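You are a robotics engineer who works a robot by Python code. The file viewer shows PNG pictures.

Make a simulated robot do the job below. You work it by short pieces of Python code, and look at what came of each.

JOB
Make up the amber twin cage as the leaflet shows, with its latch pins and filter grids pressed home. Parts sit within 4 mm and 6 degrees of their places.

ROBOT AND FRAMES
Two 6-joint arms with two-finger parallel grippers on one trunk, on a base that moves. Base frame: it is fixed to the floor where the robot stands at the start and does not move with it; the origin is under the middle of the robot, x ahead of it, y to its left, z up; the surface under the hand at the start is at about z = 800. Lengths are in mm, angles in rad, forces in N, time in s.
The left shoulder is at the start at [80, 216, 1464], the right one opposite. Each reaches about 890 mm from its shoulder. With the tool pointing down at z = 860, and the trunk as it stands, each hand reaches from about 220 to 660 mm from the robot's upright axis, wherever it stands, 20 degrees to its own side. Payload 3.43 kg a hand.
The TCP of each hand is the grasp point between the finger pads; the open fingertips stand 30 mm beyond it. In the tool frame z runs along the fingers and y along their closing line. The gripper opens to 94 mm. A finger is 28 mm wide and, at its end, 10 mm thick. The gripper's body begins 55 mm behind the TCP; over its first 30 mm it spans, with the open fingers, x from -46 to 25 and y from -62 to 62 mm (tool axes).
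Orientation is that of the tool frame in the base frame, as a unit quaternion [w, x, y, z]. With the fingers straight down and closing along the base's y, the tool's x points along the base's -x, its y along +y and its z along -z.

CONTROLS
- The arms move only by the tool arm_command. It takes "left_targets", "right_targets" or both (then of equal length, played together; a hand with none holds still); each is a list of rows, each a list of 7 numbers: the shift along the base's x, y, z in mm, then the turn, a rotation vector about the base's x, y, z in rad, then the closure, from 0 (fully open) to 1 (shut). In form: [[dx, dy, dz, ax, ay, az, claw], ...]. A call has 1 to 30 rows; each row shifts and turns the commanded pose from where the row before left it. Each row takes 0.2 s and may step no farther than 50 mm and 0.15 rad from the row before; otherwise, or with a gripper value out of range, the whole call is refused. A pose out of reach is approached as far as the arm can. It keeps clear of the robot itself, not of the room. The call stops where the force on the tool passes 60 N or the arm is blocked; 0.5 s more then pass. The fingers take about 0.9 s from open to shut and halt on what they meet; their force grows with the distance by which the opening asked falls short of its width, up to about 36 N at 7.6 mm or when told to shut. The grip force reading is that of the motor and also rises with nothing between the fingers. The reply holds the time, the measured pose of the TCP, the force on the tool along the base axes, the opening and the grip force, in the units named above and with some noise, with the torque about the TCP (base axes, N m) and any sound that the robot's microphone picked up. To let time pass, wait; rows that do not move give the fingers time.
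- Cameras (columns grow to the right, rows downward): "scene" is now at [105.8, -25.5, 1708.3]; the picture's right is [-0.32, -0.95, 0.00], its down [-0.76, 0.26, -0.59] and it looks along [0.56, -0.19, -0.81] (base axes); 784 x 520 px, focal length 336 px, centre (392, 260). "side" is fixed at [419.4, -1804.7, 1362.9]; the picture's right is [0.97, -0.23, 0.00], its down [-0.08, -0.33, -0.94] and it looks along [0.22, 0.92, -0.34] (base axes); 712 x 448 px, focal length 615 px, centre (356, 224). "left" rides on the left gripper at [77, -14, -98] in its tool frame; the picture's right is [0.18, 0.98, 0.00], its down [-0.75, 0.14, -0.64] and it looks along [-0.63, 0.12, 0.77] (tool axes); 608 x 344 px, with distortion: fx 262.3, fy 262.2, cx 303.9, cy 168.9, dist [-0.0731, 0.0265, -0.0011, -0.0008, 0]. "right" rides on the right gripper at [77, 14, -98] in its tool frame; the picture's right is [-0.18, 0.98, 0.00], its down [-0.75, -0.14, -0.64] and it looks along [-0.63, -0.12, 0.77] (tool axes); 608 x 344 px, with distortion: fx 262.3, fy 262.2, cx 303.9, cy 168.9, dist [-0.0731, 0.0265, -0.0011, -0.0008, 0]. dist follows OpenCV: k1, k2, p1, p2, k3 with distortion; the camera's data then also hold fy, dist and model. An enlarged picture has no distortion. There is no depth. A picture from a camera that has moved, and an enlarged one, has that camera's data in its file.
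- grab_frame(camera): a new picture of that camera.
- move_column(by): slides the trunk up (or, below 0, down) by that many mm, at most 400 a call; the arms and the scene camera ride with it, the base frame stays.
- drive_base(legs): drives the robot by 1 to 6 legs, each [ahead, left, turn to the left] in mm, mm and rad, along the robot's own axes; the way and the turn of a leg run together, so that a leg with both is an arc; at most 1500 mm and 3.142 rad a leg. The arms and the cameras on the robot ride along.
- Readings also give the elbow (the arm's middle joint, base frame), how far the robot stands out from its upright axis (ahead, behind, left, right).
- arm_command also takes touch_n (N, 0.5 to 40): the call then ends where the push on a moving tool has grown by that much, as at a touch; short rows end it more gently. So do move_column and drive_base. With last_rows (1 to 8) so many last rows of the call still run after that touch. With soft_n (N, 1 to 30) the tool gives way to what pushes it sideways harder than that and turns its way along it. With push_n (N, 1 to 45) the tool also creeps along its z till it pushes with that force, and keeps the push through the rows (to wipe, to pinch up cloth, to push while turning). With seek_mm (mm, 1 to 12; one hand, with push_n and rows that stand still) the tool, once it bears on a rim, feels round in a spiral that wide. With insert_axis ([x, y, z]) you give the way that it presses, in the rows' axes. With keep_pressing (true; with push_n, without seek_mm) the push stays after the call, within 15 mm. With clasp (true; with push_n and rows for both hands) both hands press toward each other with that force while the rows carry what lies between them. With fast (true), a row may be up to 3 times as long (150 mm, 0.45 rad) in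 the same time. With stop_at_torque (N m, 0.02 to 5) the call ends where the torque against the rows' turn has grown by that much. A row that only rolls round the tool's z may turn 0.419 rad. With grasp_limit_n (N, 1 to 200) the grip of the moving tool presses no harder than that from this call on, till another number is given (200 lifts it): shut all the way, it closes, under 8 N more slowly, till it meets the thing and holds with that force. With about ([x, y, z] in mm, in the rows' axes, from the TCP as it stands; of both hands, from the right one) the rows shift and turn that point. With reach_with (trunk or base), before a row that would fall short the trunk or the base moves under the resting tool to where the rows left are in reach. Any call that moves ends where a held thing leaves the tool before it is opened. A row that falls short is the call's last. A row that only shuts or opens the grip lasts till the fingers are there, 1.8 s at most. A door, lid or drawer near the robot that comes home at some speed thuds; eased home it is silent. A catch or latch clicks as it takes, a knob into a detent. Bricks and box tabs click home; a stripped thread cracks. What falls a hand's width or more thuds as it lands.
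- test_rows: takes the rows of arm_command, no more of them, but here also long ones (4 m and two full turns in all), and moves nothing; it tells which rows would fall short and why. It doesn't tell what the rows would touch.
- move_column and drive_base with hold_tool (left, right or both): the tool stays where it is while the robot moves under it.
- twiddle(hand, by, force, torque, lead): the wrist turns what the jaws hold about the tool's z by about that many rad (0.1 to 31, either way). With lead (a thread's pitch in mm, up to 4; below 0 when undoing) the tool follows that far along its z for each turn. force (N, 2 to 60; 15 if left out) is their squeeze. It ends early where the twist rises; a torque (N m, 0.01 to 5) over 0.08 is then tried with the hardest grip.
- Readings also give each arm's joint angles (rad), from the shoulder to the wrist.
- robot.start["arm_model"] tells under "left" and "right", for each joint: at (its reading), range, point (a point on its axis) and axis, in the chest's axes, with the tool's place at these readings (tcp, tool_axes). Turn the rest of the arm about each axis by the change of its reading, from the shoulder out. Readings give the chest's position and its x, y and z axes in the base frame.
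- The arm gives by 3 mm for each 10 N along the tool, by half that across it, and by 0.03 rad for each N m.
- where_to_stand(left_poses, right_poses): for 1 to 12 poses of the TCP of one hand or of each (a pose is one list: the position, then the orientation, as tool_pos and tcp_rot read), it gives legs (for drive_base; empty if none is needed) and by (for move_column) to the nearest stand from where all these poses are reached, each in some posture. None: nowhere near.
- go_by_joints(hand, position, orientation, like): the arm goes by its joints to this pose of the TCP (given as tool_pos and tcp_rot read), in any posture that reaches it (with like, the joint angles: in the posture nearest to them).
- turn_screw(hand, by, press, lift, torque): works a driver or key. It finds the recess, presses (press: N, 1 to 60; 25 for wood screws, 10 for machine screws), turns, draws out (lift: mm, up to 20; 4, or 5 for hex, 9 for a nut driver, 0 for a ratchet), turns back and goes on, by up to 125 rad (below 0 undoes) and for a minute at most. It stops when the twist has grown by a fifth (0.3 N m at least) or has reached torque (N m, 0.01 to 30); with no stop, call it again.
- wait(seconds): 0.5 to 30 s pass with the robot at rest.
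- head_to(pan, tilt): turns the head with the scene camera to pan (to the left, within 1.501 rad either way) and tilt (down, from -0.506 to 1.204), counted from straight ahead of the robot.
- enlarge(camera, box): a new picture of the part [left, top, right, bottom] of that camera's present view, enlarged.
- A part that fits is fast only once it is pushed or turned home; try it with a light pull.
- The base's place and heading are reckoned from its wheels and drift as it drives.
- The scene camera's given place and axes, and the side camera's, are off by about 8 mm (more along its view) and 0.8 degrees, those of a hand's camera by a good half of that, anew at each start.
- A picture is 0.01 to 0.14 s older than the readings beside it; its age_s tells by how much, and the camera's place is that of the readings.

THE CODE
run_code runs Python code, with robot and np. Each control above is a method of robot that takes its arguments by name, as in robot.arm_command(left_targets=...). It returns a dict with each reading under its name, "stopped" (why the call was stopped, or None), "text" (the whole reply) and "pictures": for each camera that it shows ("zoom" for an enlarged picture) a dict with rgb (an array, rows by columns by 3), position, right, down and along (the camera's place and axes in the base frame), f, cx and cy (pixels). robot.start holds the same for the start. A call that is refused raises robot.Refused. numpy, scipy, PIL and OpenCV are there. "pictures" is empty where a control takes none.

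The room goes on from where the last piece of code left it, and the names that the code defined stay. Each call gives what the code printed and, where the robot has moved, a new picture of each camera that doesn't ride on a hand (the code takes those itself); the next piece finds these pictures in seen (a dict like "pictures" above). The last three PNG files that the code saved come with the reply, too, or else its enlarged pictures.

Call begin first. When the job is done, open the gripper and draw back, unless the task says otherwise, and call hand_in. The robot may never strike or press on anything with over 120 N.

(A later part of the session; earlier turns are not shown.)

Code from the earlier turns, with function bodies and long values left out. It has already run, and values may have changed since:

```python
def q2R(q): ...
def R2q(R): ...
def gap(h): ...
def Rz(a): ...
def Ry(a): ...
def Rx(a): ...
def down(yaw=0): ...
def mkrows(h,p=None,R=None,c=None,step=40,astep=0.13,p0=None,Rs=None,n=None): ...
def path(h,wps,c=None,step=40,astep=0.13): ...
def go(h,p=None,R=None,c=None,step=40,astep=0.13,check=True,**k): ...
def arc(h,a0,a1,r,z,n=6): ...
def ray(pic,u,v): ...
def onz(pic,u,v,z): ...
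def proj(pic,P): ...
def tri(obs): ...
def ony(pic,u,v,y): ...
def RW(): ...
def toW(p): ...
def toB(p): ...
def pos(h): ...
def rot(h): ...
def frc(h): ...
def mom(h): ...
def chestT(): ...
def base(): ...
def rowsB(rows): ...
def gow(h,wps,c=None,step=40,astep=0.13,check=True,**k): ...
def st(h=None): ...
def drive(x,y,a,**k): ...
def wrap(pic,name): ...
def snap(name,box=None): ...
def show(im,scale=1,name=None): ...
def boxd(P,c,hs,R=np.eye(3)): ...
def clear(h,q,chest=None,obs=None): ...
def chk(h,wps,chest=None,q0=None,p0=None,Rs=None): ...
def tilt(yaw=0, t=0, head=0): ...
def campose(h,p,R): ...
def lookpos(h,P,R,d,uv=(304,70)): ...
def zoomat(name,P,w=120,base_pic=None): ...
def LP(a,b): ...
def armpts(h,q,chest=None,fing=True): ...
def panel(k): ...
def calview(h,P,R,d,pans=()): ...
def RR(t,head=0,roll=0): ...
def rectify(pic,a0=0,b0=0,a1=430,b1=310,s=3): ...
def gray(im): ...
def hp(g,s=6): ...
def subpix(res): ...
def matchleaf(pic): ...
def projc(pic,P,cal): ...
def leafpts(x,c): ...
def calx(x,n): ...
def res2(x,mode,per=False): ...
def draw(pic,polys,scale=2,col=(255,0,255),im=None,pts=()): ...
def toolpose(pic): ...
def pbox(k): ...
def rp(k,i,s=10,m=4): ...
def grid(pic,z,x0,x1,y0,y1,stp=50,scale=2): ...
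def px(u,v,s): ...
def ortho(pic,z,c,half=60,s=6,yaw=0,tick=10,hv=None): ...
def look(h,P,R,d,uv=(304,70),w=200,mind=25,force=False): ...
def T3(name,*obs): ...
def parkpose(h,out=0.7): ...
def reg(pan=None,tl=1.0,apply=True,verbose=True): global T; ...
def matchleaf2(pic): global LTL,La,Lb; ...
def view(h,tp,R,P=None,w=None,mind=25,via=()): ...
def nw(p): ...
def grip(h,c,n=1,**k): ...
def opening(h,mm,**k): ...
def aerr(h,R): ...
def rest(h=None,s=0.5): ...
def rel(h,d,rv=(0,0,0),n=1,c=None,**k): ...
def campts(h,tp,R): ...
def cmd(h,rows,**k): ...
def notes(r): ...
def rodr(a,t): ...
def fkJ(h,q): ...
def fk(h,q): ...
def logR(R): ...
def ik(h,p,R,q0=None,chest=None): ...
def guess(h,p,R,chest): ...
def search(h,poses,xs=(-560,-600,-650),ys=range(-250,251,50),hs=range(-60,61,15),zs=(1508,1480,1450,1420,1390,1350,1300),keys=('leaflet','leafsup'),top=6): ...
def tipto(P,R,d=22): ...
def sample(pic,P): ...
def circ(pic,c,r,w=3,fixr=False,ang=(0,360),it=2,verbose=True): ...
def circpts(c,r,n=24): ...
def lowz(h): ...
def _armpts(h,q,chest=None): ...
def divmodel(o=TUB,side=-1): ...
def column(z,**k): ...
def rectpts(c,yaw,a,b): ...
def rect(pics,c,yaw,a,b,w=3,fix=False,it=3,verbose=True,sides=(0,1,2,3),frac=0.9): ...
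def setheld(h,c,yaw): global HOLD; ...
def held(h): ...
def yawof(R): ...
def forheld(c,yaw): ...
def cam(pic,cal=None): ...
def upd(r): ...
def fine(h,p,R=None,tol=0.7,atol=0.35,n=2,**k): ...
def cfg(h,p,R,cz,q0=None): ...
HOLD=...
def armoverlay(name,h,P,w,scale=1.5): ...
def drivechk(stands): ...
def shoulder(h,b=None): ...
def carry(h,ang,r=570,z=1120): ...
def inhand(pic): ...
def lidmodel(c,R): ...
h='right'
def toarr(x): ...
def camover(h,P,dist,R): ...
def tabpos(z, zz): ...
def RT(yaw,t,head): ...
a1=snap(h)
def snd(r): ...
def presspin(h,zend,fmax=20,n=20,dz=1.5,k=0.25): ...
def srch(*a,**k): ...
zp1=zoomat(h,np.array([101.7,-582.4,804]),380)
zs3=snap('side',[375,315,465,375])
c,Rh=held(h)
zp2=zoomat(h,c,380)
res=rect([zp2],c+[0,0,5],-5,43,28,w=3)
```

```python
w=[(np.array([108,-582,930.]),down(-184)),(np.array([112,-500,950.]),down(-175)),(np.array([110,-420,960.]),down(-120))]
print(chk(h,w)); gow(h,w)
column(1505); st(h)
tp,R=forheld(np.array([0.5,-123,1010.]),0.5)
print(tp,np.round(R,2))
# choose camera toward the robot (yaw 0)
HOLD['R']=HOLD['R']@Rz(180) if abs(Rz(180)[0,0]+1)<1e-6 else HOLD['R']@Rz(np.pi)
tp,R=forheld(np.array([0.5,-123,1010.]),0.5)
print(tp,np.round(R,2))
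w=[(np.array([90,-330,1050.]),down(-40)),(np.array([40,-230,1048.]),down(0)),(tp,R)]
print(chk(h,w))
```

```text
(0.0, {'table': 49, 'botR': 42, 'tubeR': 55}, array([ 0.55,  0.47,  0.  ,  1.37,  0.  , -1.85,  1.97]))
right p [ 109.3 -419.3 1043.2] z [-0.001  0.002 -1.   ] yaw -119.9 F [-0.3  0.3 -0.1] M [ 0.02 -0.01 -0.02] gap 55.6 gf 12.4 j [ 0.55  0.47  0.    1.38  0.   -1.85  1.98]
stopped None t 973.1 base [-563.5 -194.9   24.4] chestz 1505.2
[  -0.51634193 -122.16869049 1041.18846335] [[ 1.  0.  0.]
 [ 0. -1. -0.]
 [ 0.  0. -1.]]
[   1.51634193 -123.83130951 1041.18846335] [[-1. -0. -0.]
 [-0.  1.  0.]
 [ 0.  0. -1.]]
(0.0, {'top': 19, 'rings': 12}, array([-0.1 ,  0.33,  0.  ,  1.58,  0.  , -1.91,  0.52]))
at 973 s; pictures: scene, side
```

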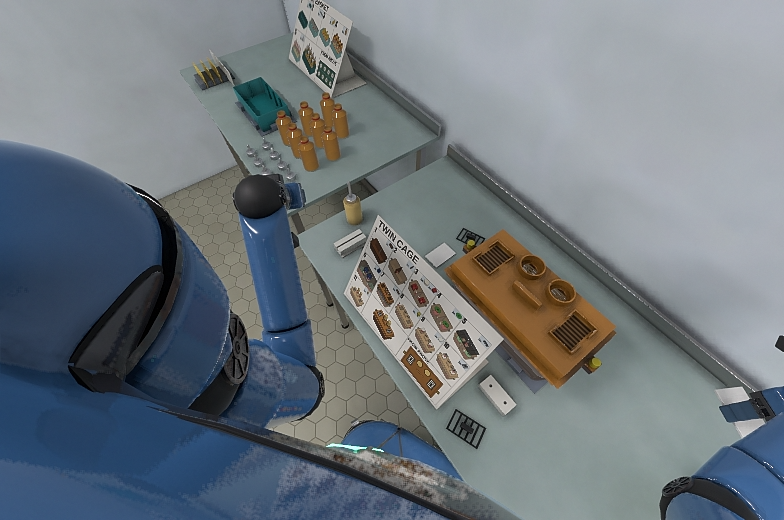

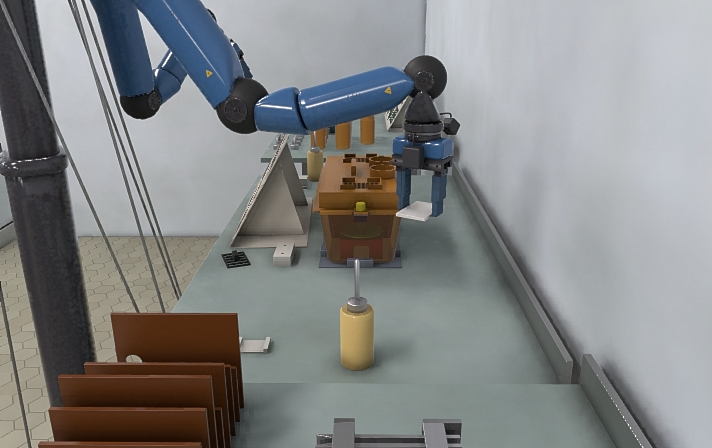

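```python
gow(h,[w[0],(np.array([5,-205,1040.]),R)]); rest(); st(h)
s1=zoomat(h,np.array([0,-123,990]),380); show(s1['rgb'],1.5)
show(ortho(s1,990,[0,-123],half=55,s=8,tick=5))
rect([s1],np.array([0.5,-123,990]),0.5,47,32,w=1.5)
rect([s1],np.array([0.5,-123,990]),0.5,44,29,w=1.5)
```

```text
right p [   6.2 -205.8 1040.9] z [-0.002  0.002 -1.   ] yaw 0.2 F [-0.3 -0.2  0.2] M [-0.04  0.01  0.  ] gap 55.6 gf 12.5 j [ 0.07  0.25  0.    1.7   0.   -1.95  0.36]
stopped None t 977.4 base [-563.5 -194.9   24.4] chestz 1505.2
rect [  12.65 -123.07  990.  ] yaw 1.11 size 69.9 63.8 inl 28 of 31
rect [   0.47 -123.1   990.  ] yaw 0.75 size 87.5 59.5 inl 60 of 70
at 977 s; pictures: scene, side, v0204.png, v0205.png
```

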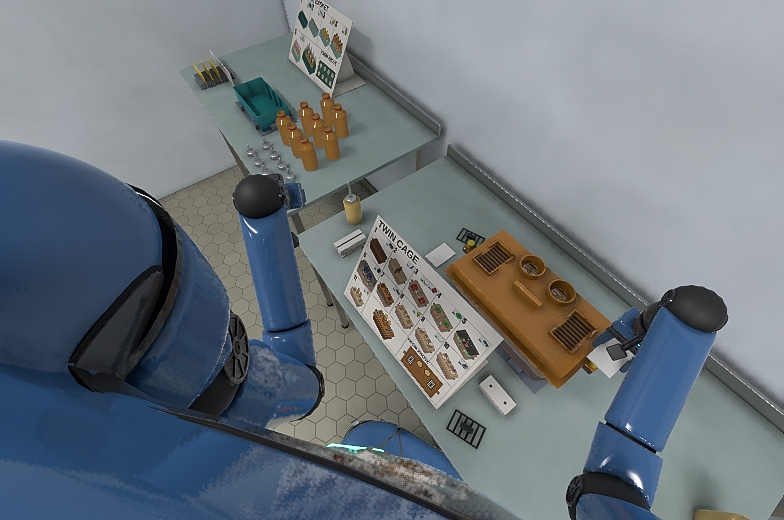

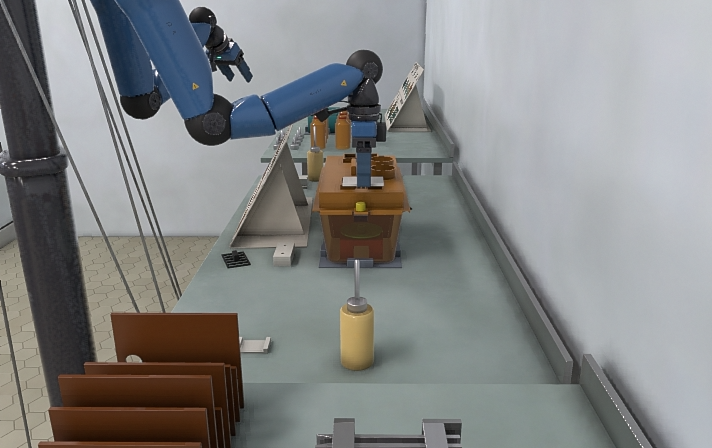

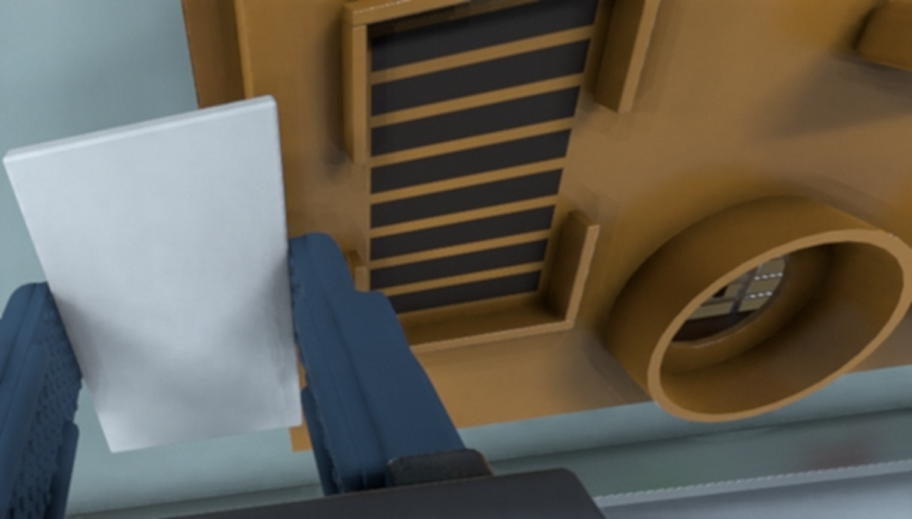

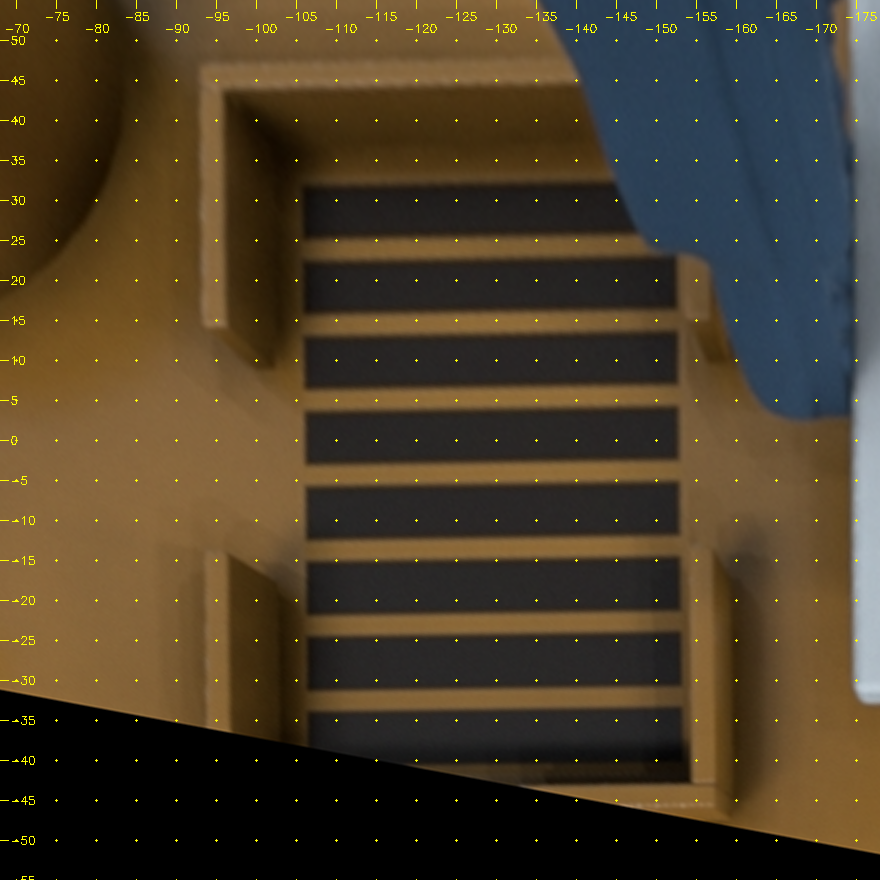

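```python
tp,R=forheld(np.array([0.55,-125.1,1008.]),0.6); gow(h,[(tp,R)])
tp,R=forheld(np.array([0.55,-125.1,994.]),0.6); go(h,tp,R,touch_n=3); rest(); st(h); c,Rh=held(h); print(c,np.degrees(np.arctan2(Rh[1,0],Rh[0,0])))
s1=zoomat(h,np.array([-15,-125,990]),300); show(s1['rgb'],2)
show(ortho(s1,990,[-20,-125],half=40,s=11,tick=5))
zs2=snap('side',[335,160,395,200]); show(zs2['rgb'],1.5)
```

```text
right p [   2.2 -125.7 1024.2] z [ 0.004  0.004 -1.   ] yaw 0.2 F [-0.5  0.8  0.3] M [ 0.01  0.02 -0.01] gap 55.6 gf 12.5 j [-0.09  0.31  0.    1.55  0.   -1.86  0.52]
stopped None t 980.0 base [-563.5 -194.9   24.4] chestz 1505.0
[   1.27281207 -124.86202328  993.03249073] 0.4008528150283045
at 980 s; pictures: scene, side, v0206.png, v0207.png, v0208.png
```

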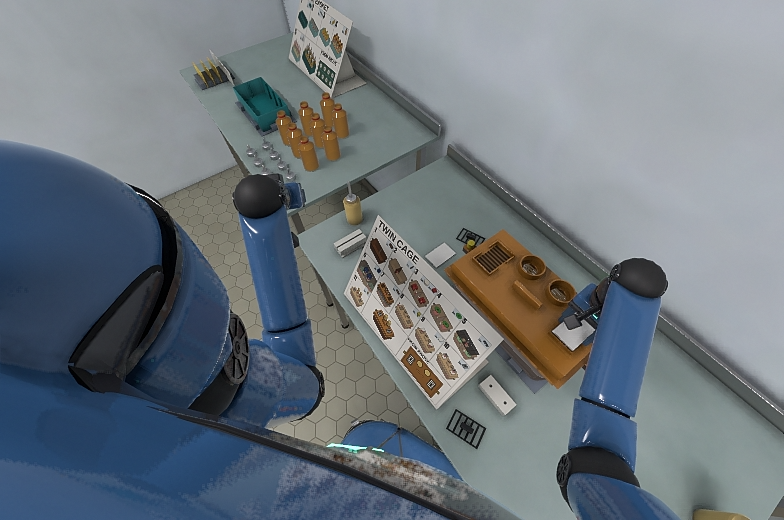

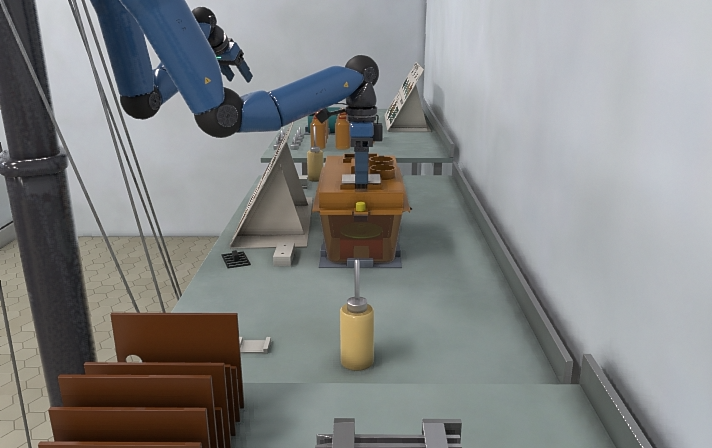

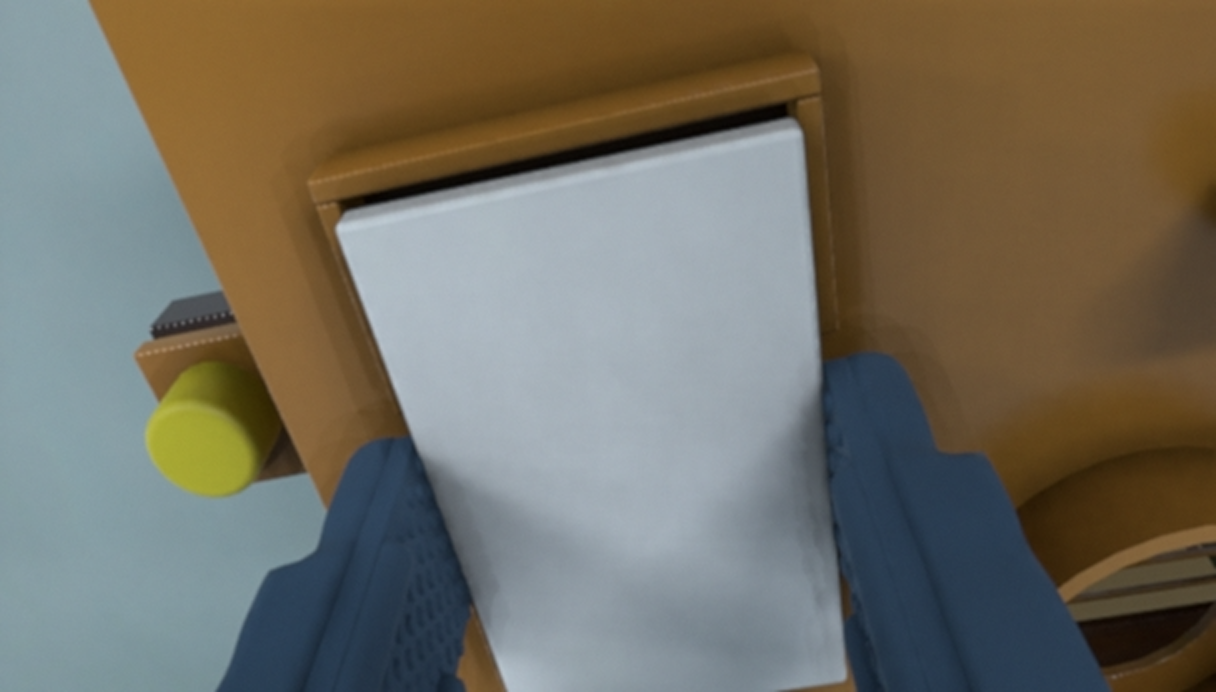

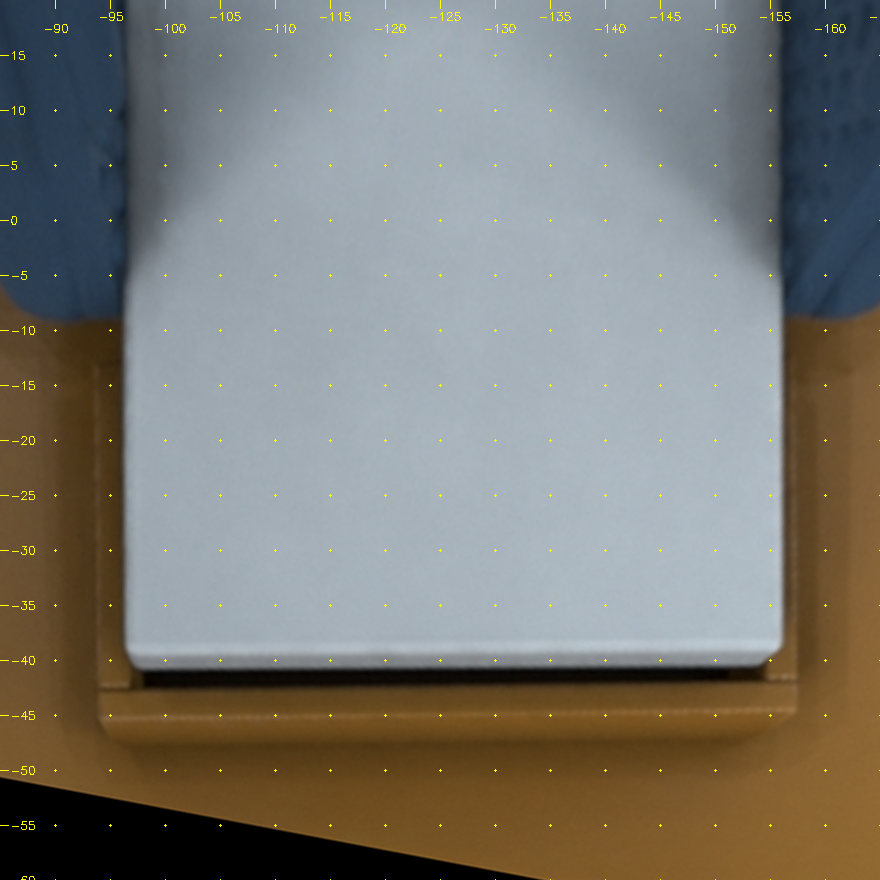

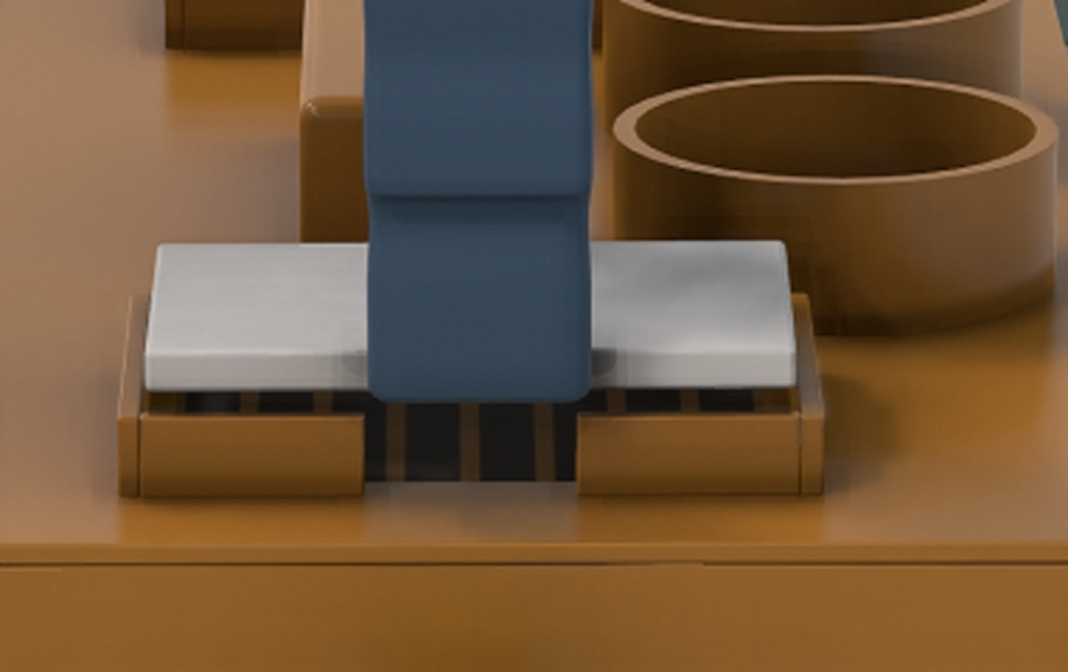

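```python
r=rel(h,[0,0,-9],n=9,touch_n=2.5); rest(); st(h); print(held(h)[0])
s1=zoomat(h,np.array([-15,-125,990]),300); show(s1['rgb'],2)
zs2=snap('side',[335,160,395,200]); show(zs2['rgb'],1.5)
```

```text
>> stopped in row 5 (right hand): the force on the tool changed by as much as was asked; 
right p [   1.9 -125.2 1021. ] z [ 0.004  0.002 -1.   ] yaw 0.2 F [-0.3 -0.6  0.9] M [-0.04 -0.04  0.04] gap 55.6 gf 12.7 j [-0.1   0.31  0.    1.54  0.   -1.85  0.52]
stopped None t 982.1 base [-563.5 -194.9   24.4] chestz 1505.0
[   1.01671762 -124.43196719  989.8071618 ]
at 982 s; pictures: scene, side, v0209.png, v0210.png
```

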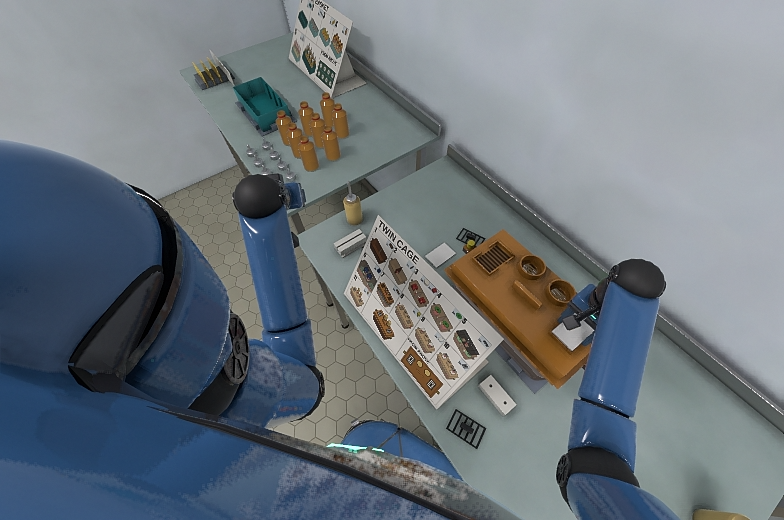

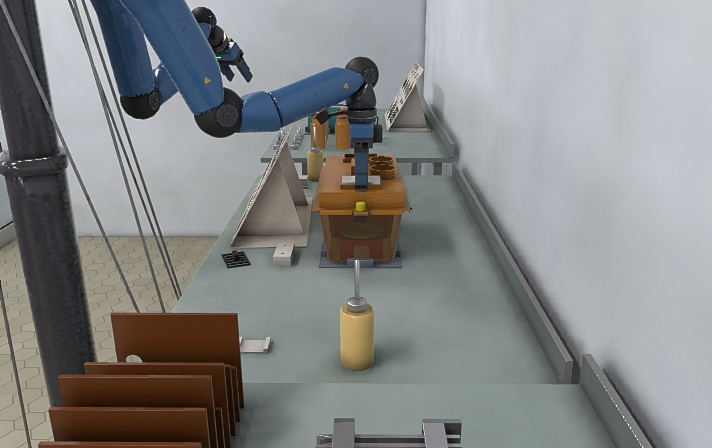

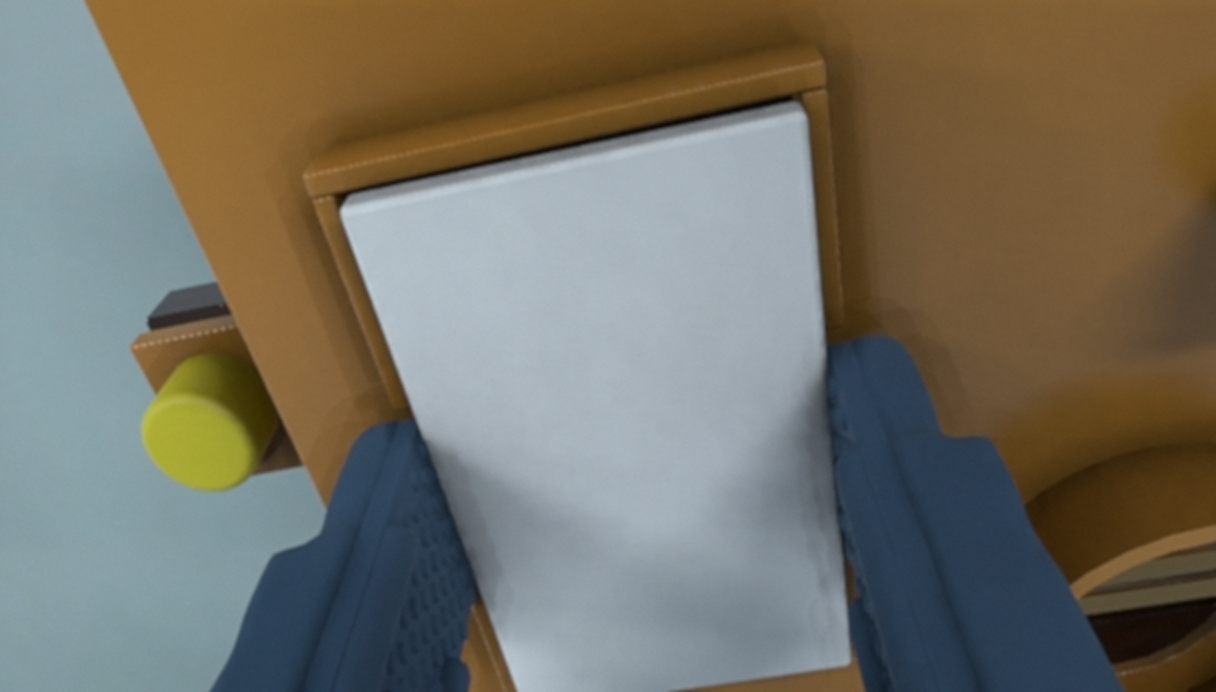

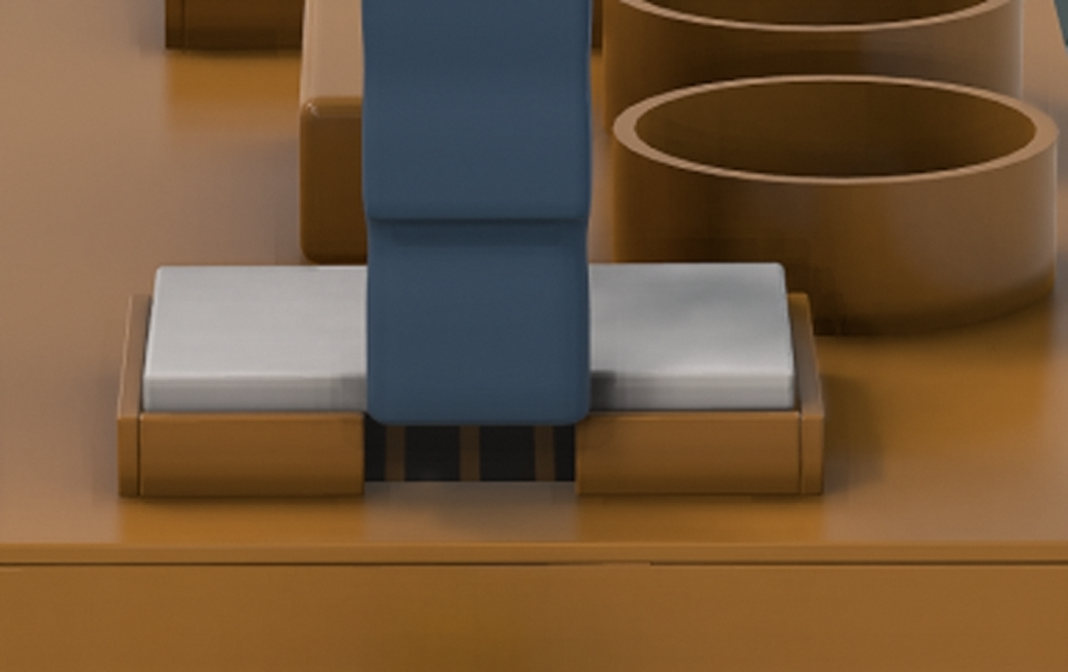

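```python
rel(h,[0.25,0,-0.5]); rest(); st(h)
r=opening(h,61); rest(); st(h)
rel(h,[0,0,15],touch_n=4); rest()
s1=zoomat(h,np.array([-5,-125,990]),300); show(s1['rgb'],2)
zs2=snap('side',[335,160,395,200]); show(zs2['rgb'],1.5)
```

```text
right p [   1.8 -125.2 1021. ] z [ 0.004  0.002 -1.   ] yaw 0.2 F [-0.2  0.3  1.4] M [-0.08 -0.01  0.05] gap 55.6 gf 12.6 j [-0.1   0.31  0.    1.54  0.   -1.85  0.52]
stopped None t 982.8 base [-563.5 -194.9   24.4] chestz 1505.0
right p [   2.5 -124.5 1020.6] z [ 0.004  0.002 -1.   ] yaw 0.2 F [ 0.3 -0.8  0.4] M [ 0.01 -0.03 -0.03] gap 63.1 gf 6.6 j [-0.1   0.31  0.    1.54  0.   -1.85  0.52]
stopped None t 984.7 base [-563.5 -194.9   24.4] chestz 1505.0
  >> stopped in row 1 (right hand): the held thing left the tool; the commanded pose is now the measured one
at 986 s; pictures: scene, side, v0211.png, v0212.png
```

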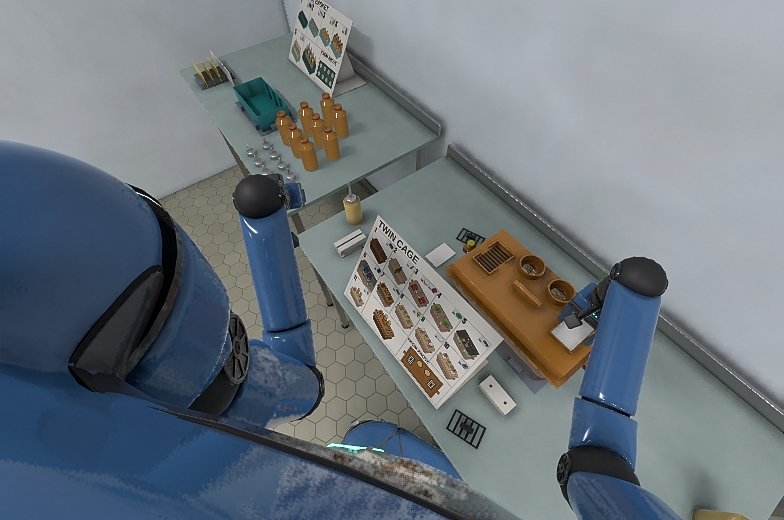

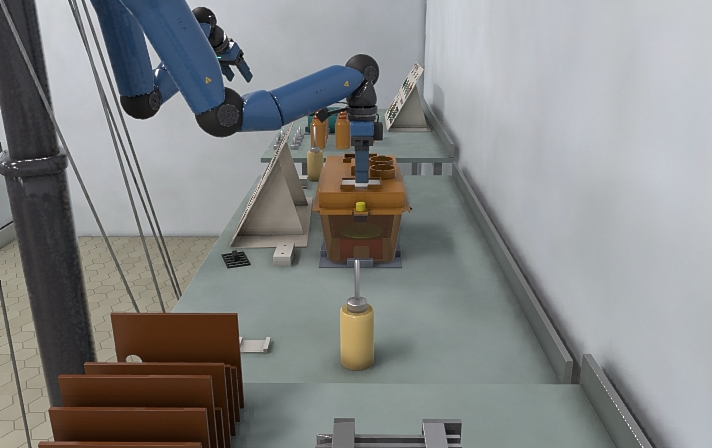

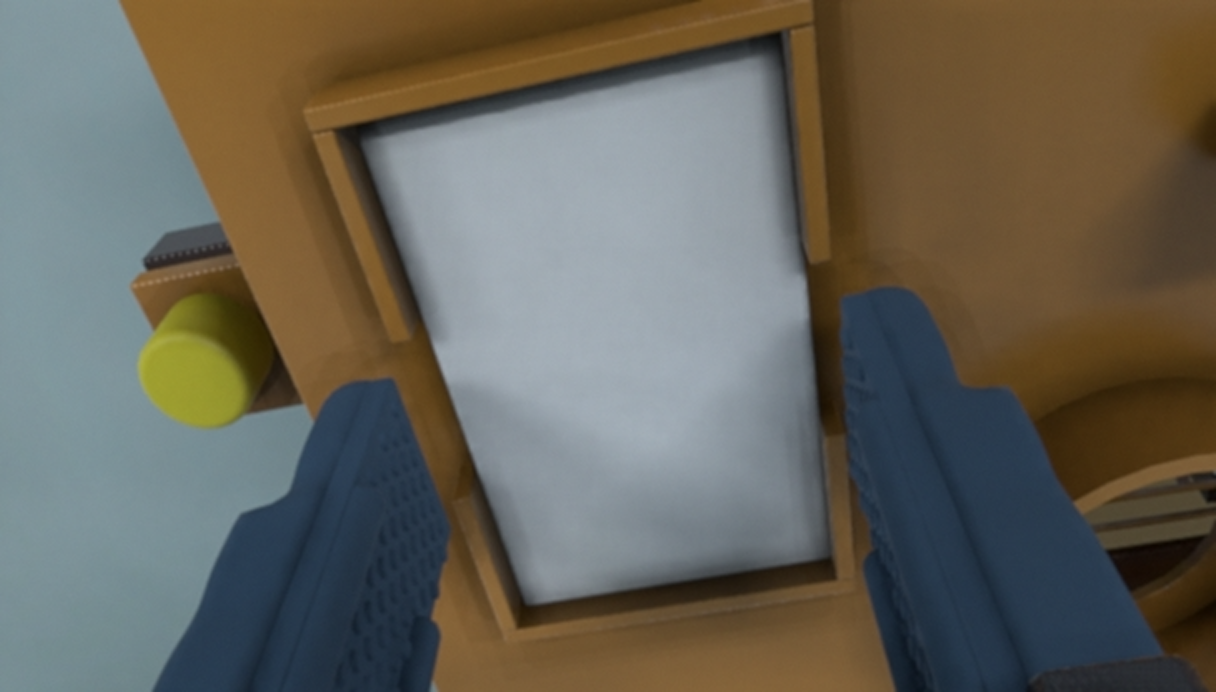

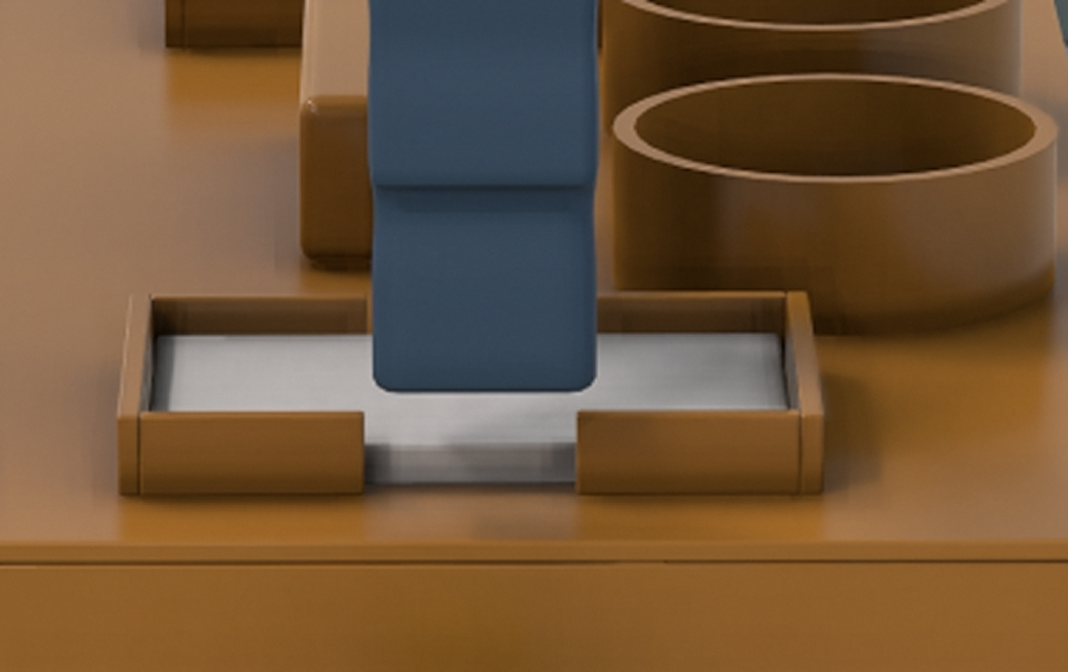

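```python
st(h); rel(h,[0,0,20]); opening(h,40); st(h)
show(ortho(a1,804,[-295,-150],half=70,s=6,tick=10))
zg=zoomat('scene',np.array([-295,-150,805]),110); show(ortho(zg,804,[-295,-150],half=70,s=6,tick=10))
```

```text
right p [   2.7 -124.6 1026.4] z [ 0.004  0.002 -1.   ] yaw 0.2 F [ 0.6 -0.1  0.2] M [-0.01 -0.02 -0.01] gap 61.4 gf 0.1 j [-0.1   0.32  0.    1.55  0.   -1.87  0.52]
stopped None t 986.2 base [-563.5 -194.9   24.4] chestz 1505.0
right p [   3.1 -124.4 1046.6] z [ 0.002  0.002 -1.   ] yaw 0.2 F [ 0.2  0.4 -0.3] M [0.04 0.05 0.01] gap 41.7 gf 0.1 j [-0.1   0.33  0.    1.6   0.   -1.93  0.52]
stopped None t 988.4 base [-563.5 -194.9   24.4] chestz 1505.0
at 988 s; pictures: scene, side, v0213.png, v0214.png
```

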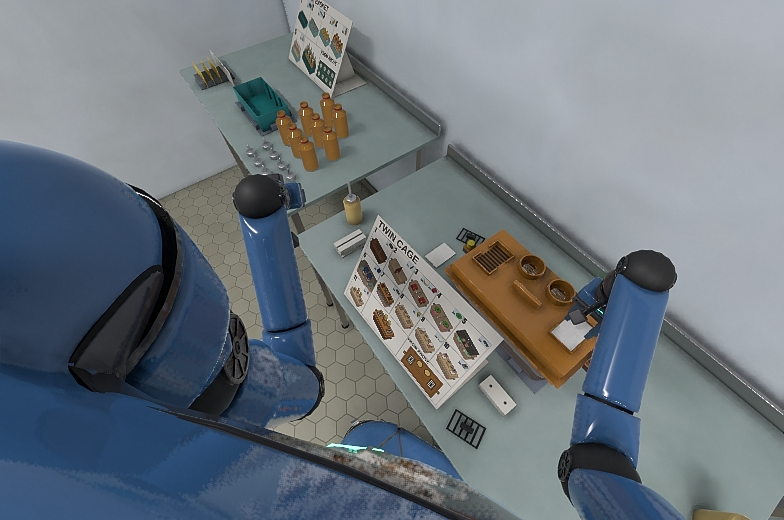

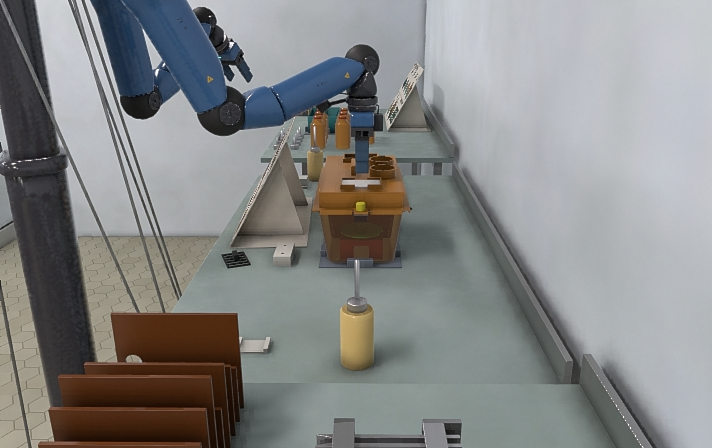

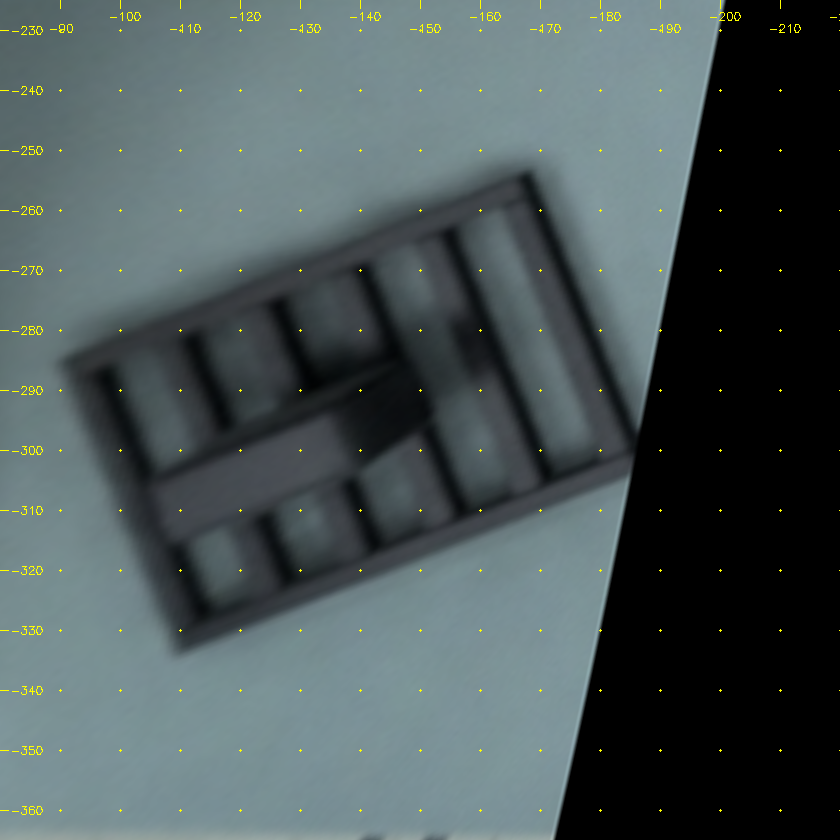

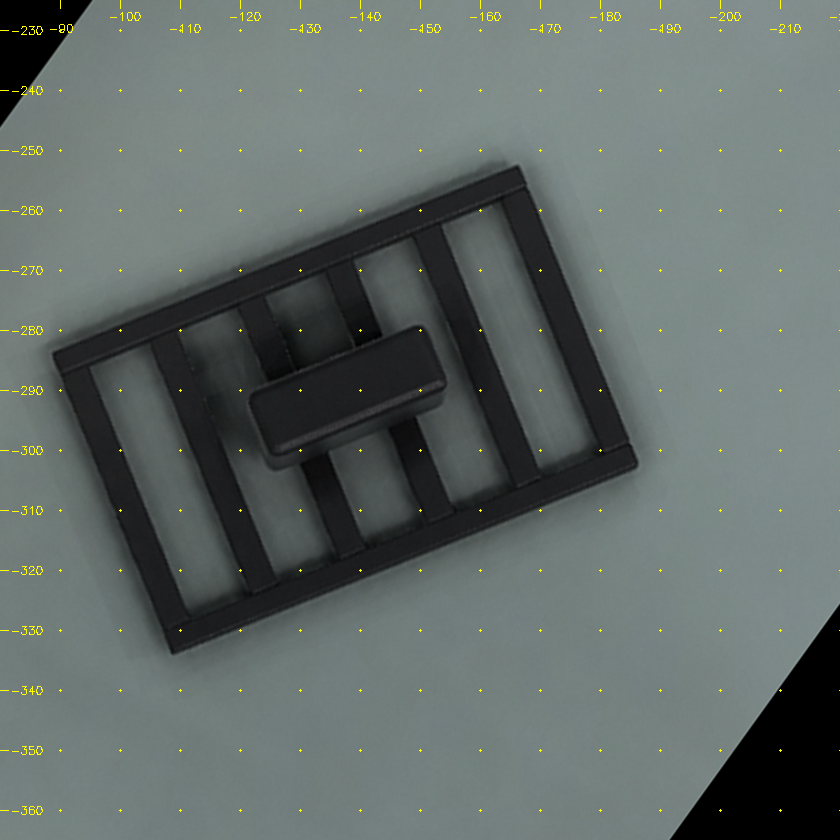

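```python
PG=np.array([-293.5,-137.5,836.])
r_=srch('right',[(PG,down(112.1)),(PG+[0,0,100],down(112.1))],xs=(-600,-650,-700),ys=(-200,-150,-100,-50,0),hs=(-15,0,15,30),keys=('leaflet','leafsup'))
print(r_[:14])
print(drivechk([(-690,-120,15)]))
```

```text
[(9, -600, -200, 0, [1508, 1508]), (9, -600, -150, 0, [1508, 1508]), (9, -600, -100, 0, [1508, 1508]), (9, -600, -50, 0, [1508, 1508]), (9, -600, 0, 0, [1508, 1508]), (9, -650, -200, 0, [1508, 1508]), (9, -650, -150, 0, [1508, 1508]), (9, -650, -100, 0, [1508, 1508]), (9, -650, -50, 0, [1508, 1508]), (9, -650, 0, 0, [1508, 1508]), (9, -700, -200, 0, [1508, 1508]), (9, -700, -150, 0, [1508, 1508]), (9, -700, -100, 0, [1508, 1508]), (9, -700, -50, 0, [1508, 1508])]
{'rleaflet': 55, 'rtop': 25, 'rrings': 16}
at 988 s; pictures: none, as the robot has not moved
```

```python
pp,RRp=parkpose(h)
w=[(np.array([10,-260,1050.]),down(0)),(pp,RRp)]
print(chk(h,w)); gow(h,w)
print(drivechk([(-660,-110,10)]))
drive(-660,-110,10); reg(); st(h)
RG=tilt(112.1,14,112.1)
tipG=np.array([-293.5,-137.5,809.0]); tpG=tipG-30*RG[:,2]
w=[(np.array([-200,-330,1020.]),down(20)),(np.array([-265,-230,960.]),tilt(100,10,112)),(tpG+[8,-20,60],RG),(tpG,RG)]
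print(chk(h,w))
```

```text
(0.0, {'top': 25, 'rings': 23}, array([ 0.7 ,  0.05,  0.  ,  2.25,  0.  , -1.55, -0.  ]))
{}
drove [-658.1 -112.1   10. ] None
reg n 249 shift [ 0.45 -1.41 -0.34] rms 0.11
right p [-146.3 -537.4 1178.4] z [ 0.594 -0.34  -0.729] yaw -29.9 F [ 0.2 -0.3 -0.5] M [-0.02  0.   -0.05] gap 40.3 gf 0.0 j [ 0.7   0.04  0.    2.25  0.   -1.54 -0.  ]
stopped None t 995.3 base [-657.3 -112.6   10.4] chestz 1504.9
(0.0, {'leaflet': 32, 'leafsup': 54, 'table': 7}, array([-0.24, -0.12,  0.  ,  1.48,  0.25, -1.35, -1.59]))
at 995 s; pictures: scene, side, 1716_zoom.png
```

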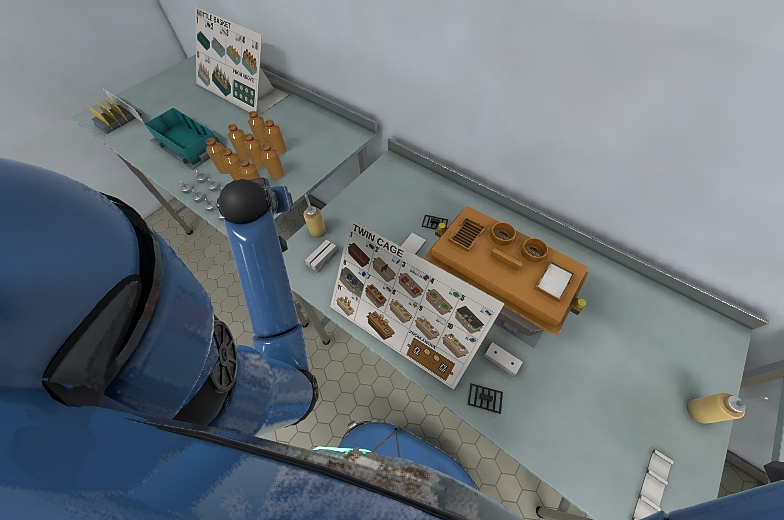

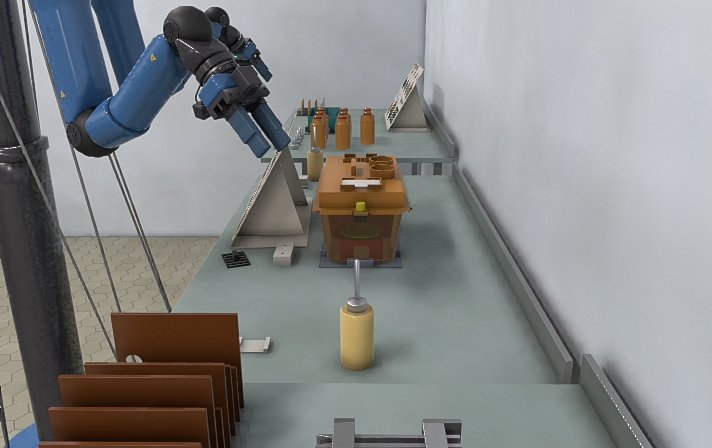

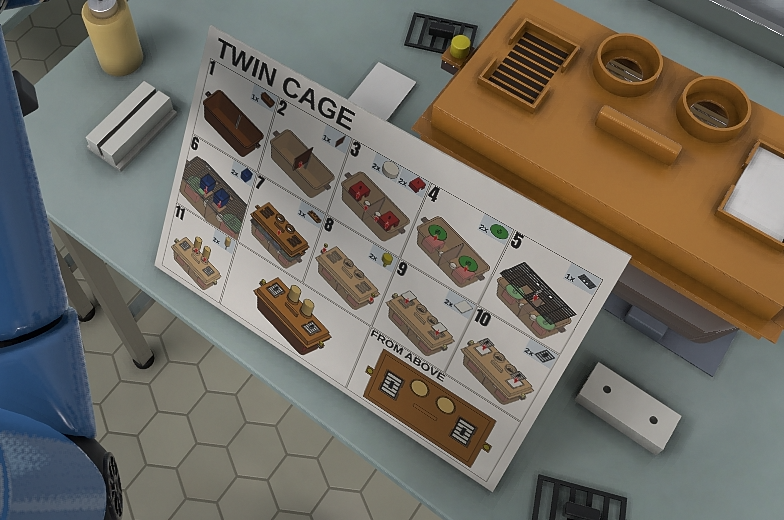

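```python
opening(h,34)
gow(h,w[:2]+[(tpG+[4,-10,42],RG)]); rest(); st(h)
g1=zoomat(h,np.array([-293.5,-137.5,808]),280); show(g1['rgb'],2)
res=rect([g1],np.array([-293.5,-137.5,803]),112.1,42,26.3,w=2.5)
show(ortho(g1,803,[-293.5,-137.5],half=55,s=8,tick=5))
zs3=snap('side',[210,240,260,275]); show(zs3['rgb'])
```

```text
right p [-287.5 -154.9  877.4] z [-0.091  0.223 -0.971] yaw 112.2 F [-0.3 -0.6  0.5] M [-0.03 -0.02 -0.01] gap 34.6 gf 0.1 j [-0.21 -0.16  0.    1.64  0.24 -1.49 -1.6 ]
stopped None t 1002.0 base [-657.4 -112.6   10.4] chestz 1504.9
rect [-295.1  -136.84  803.  ] yaw 111.94 size 85.9 54.1 inl 88 of 97
at 1002 s; pictures: scene, side, v0215.png, v0216.png, v0217.png
```

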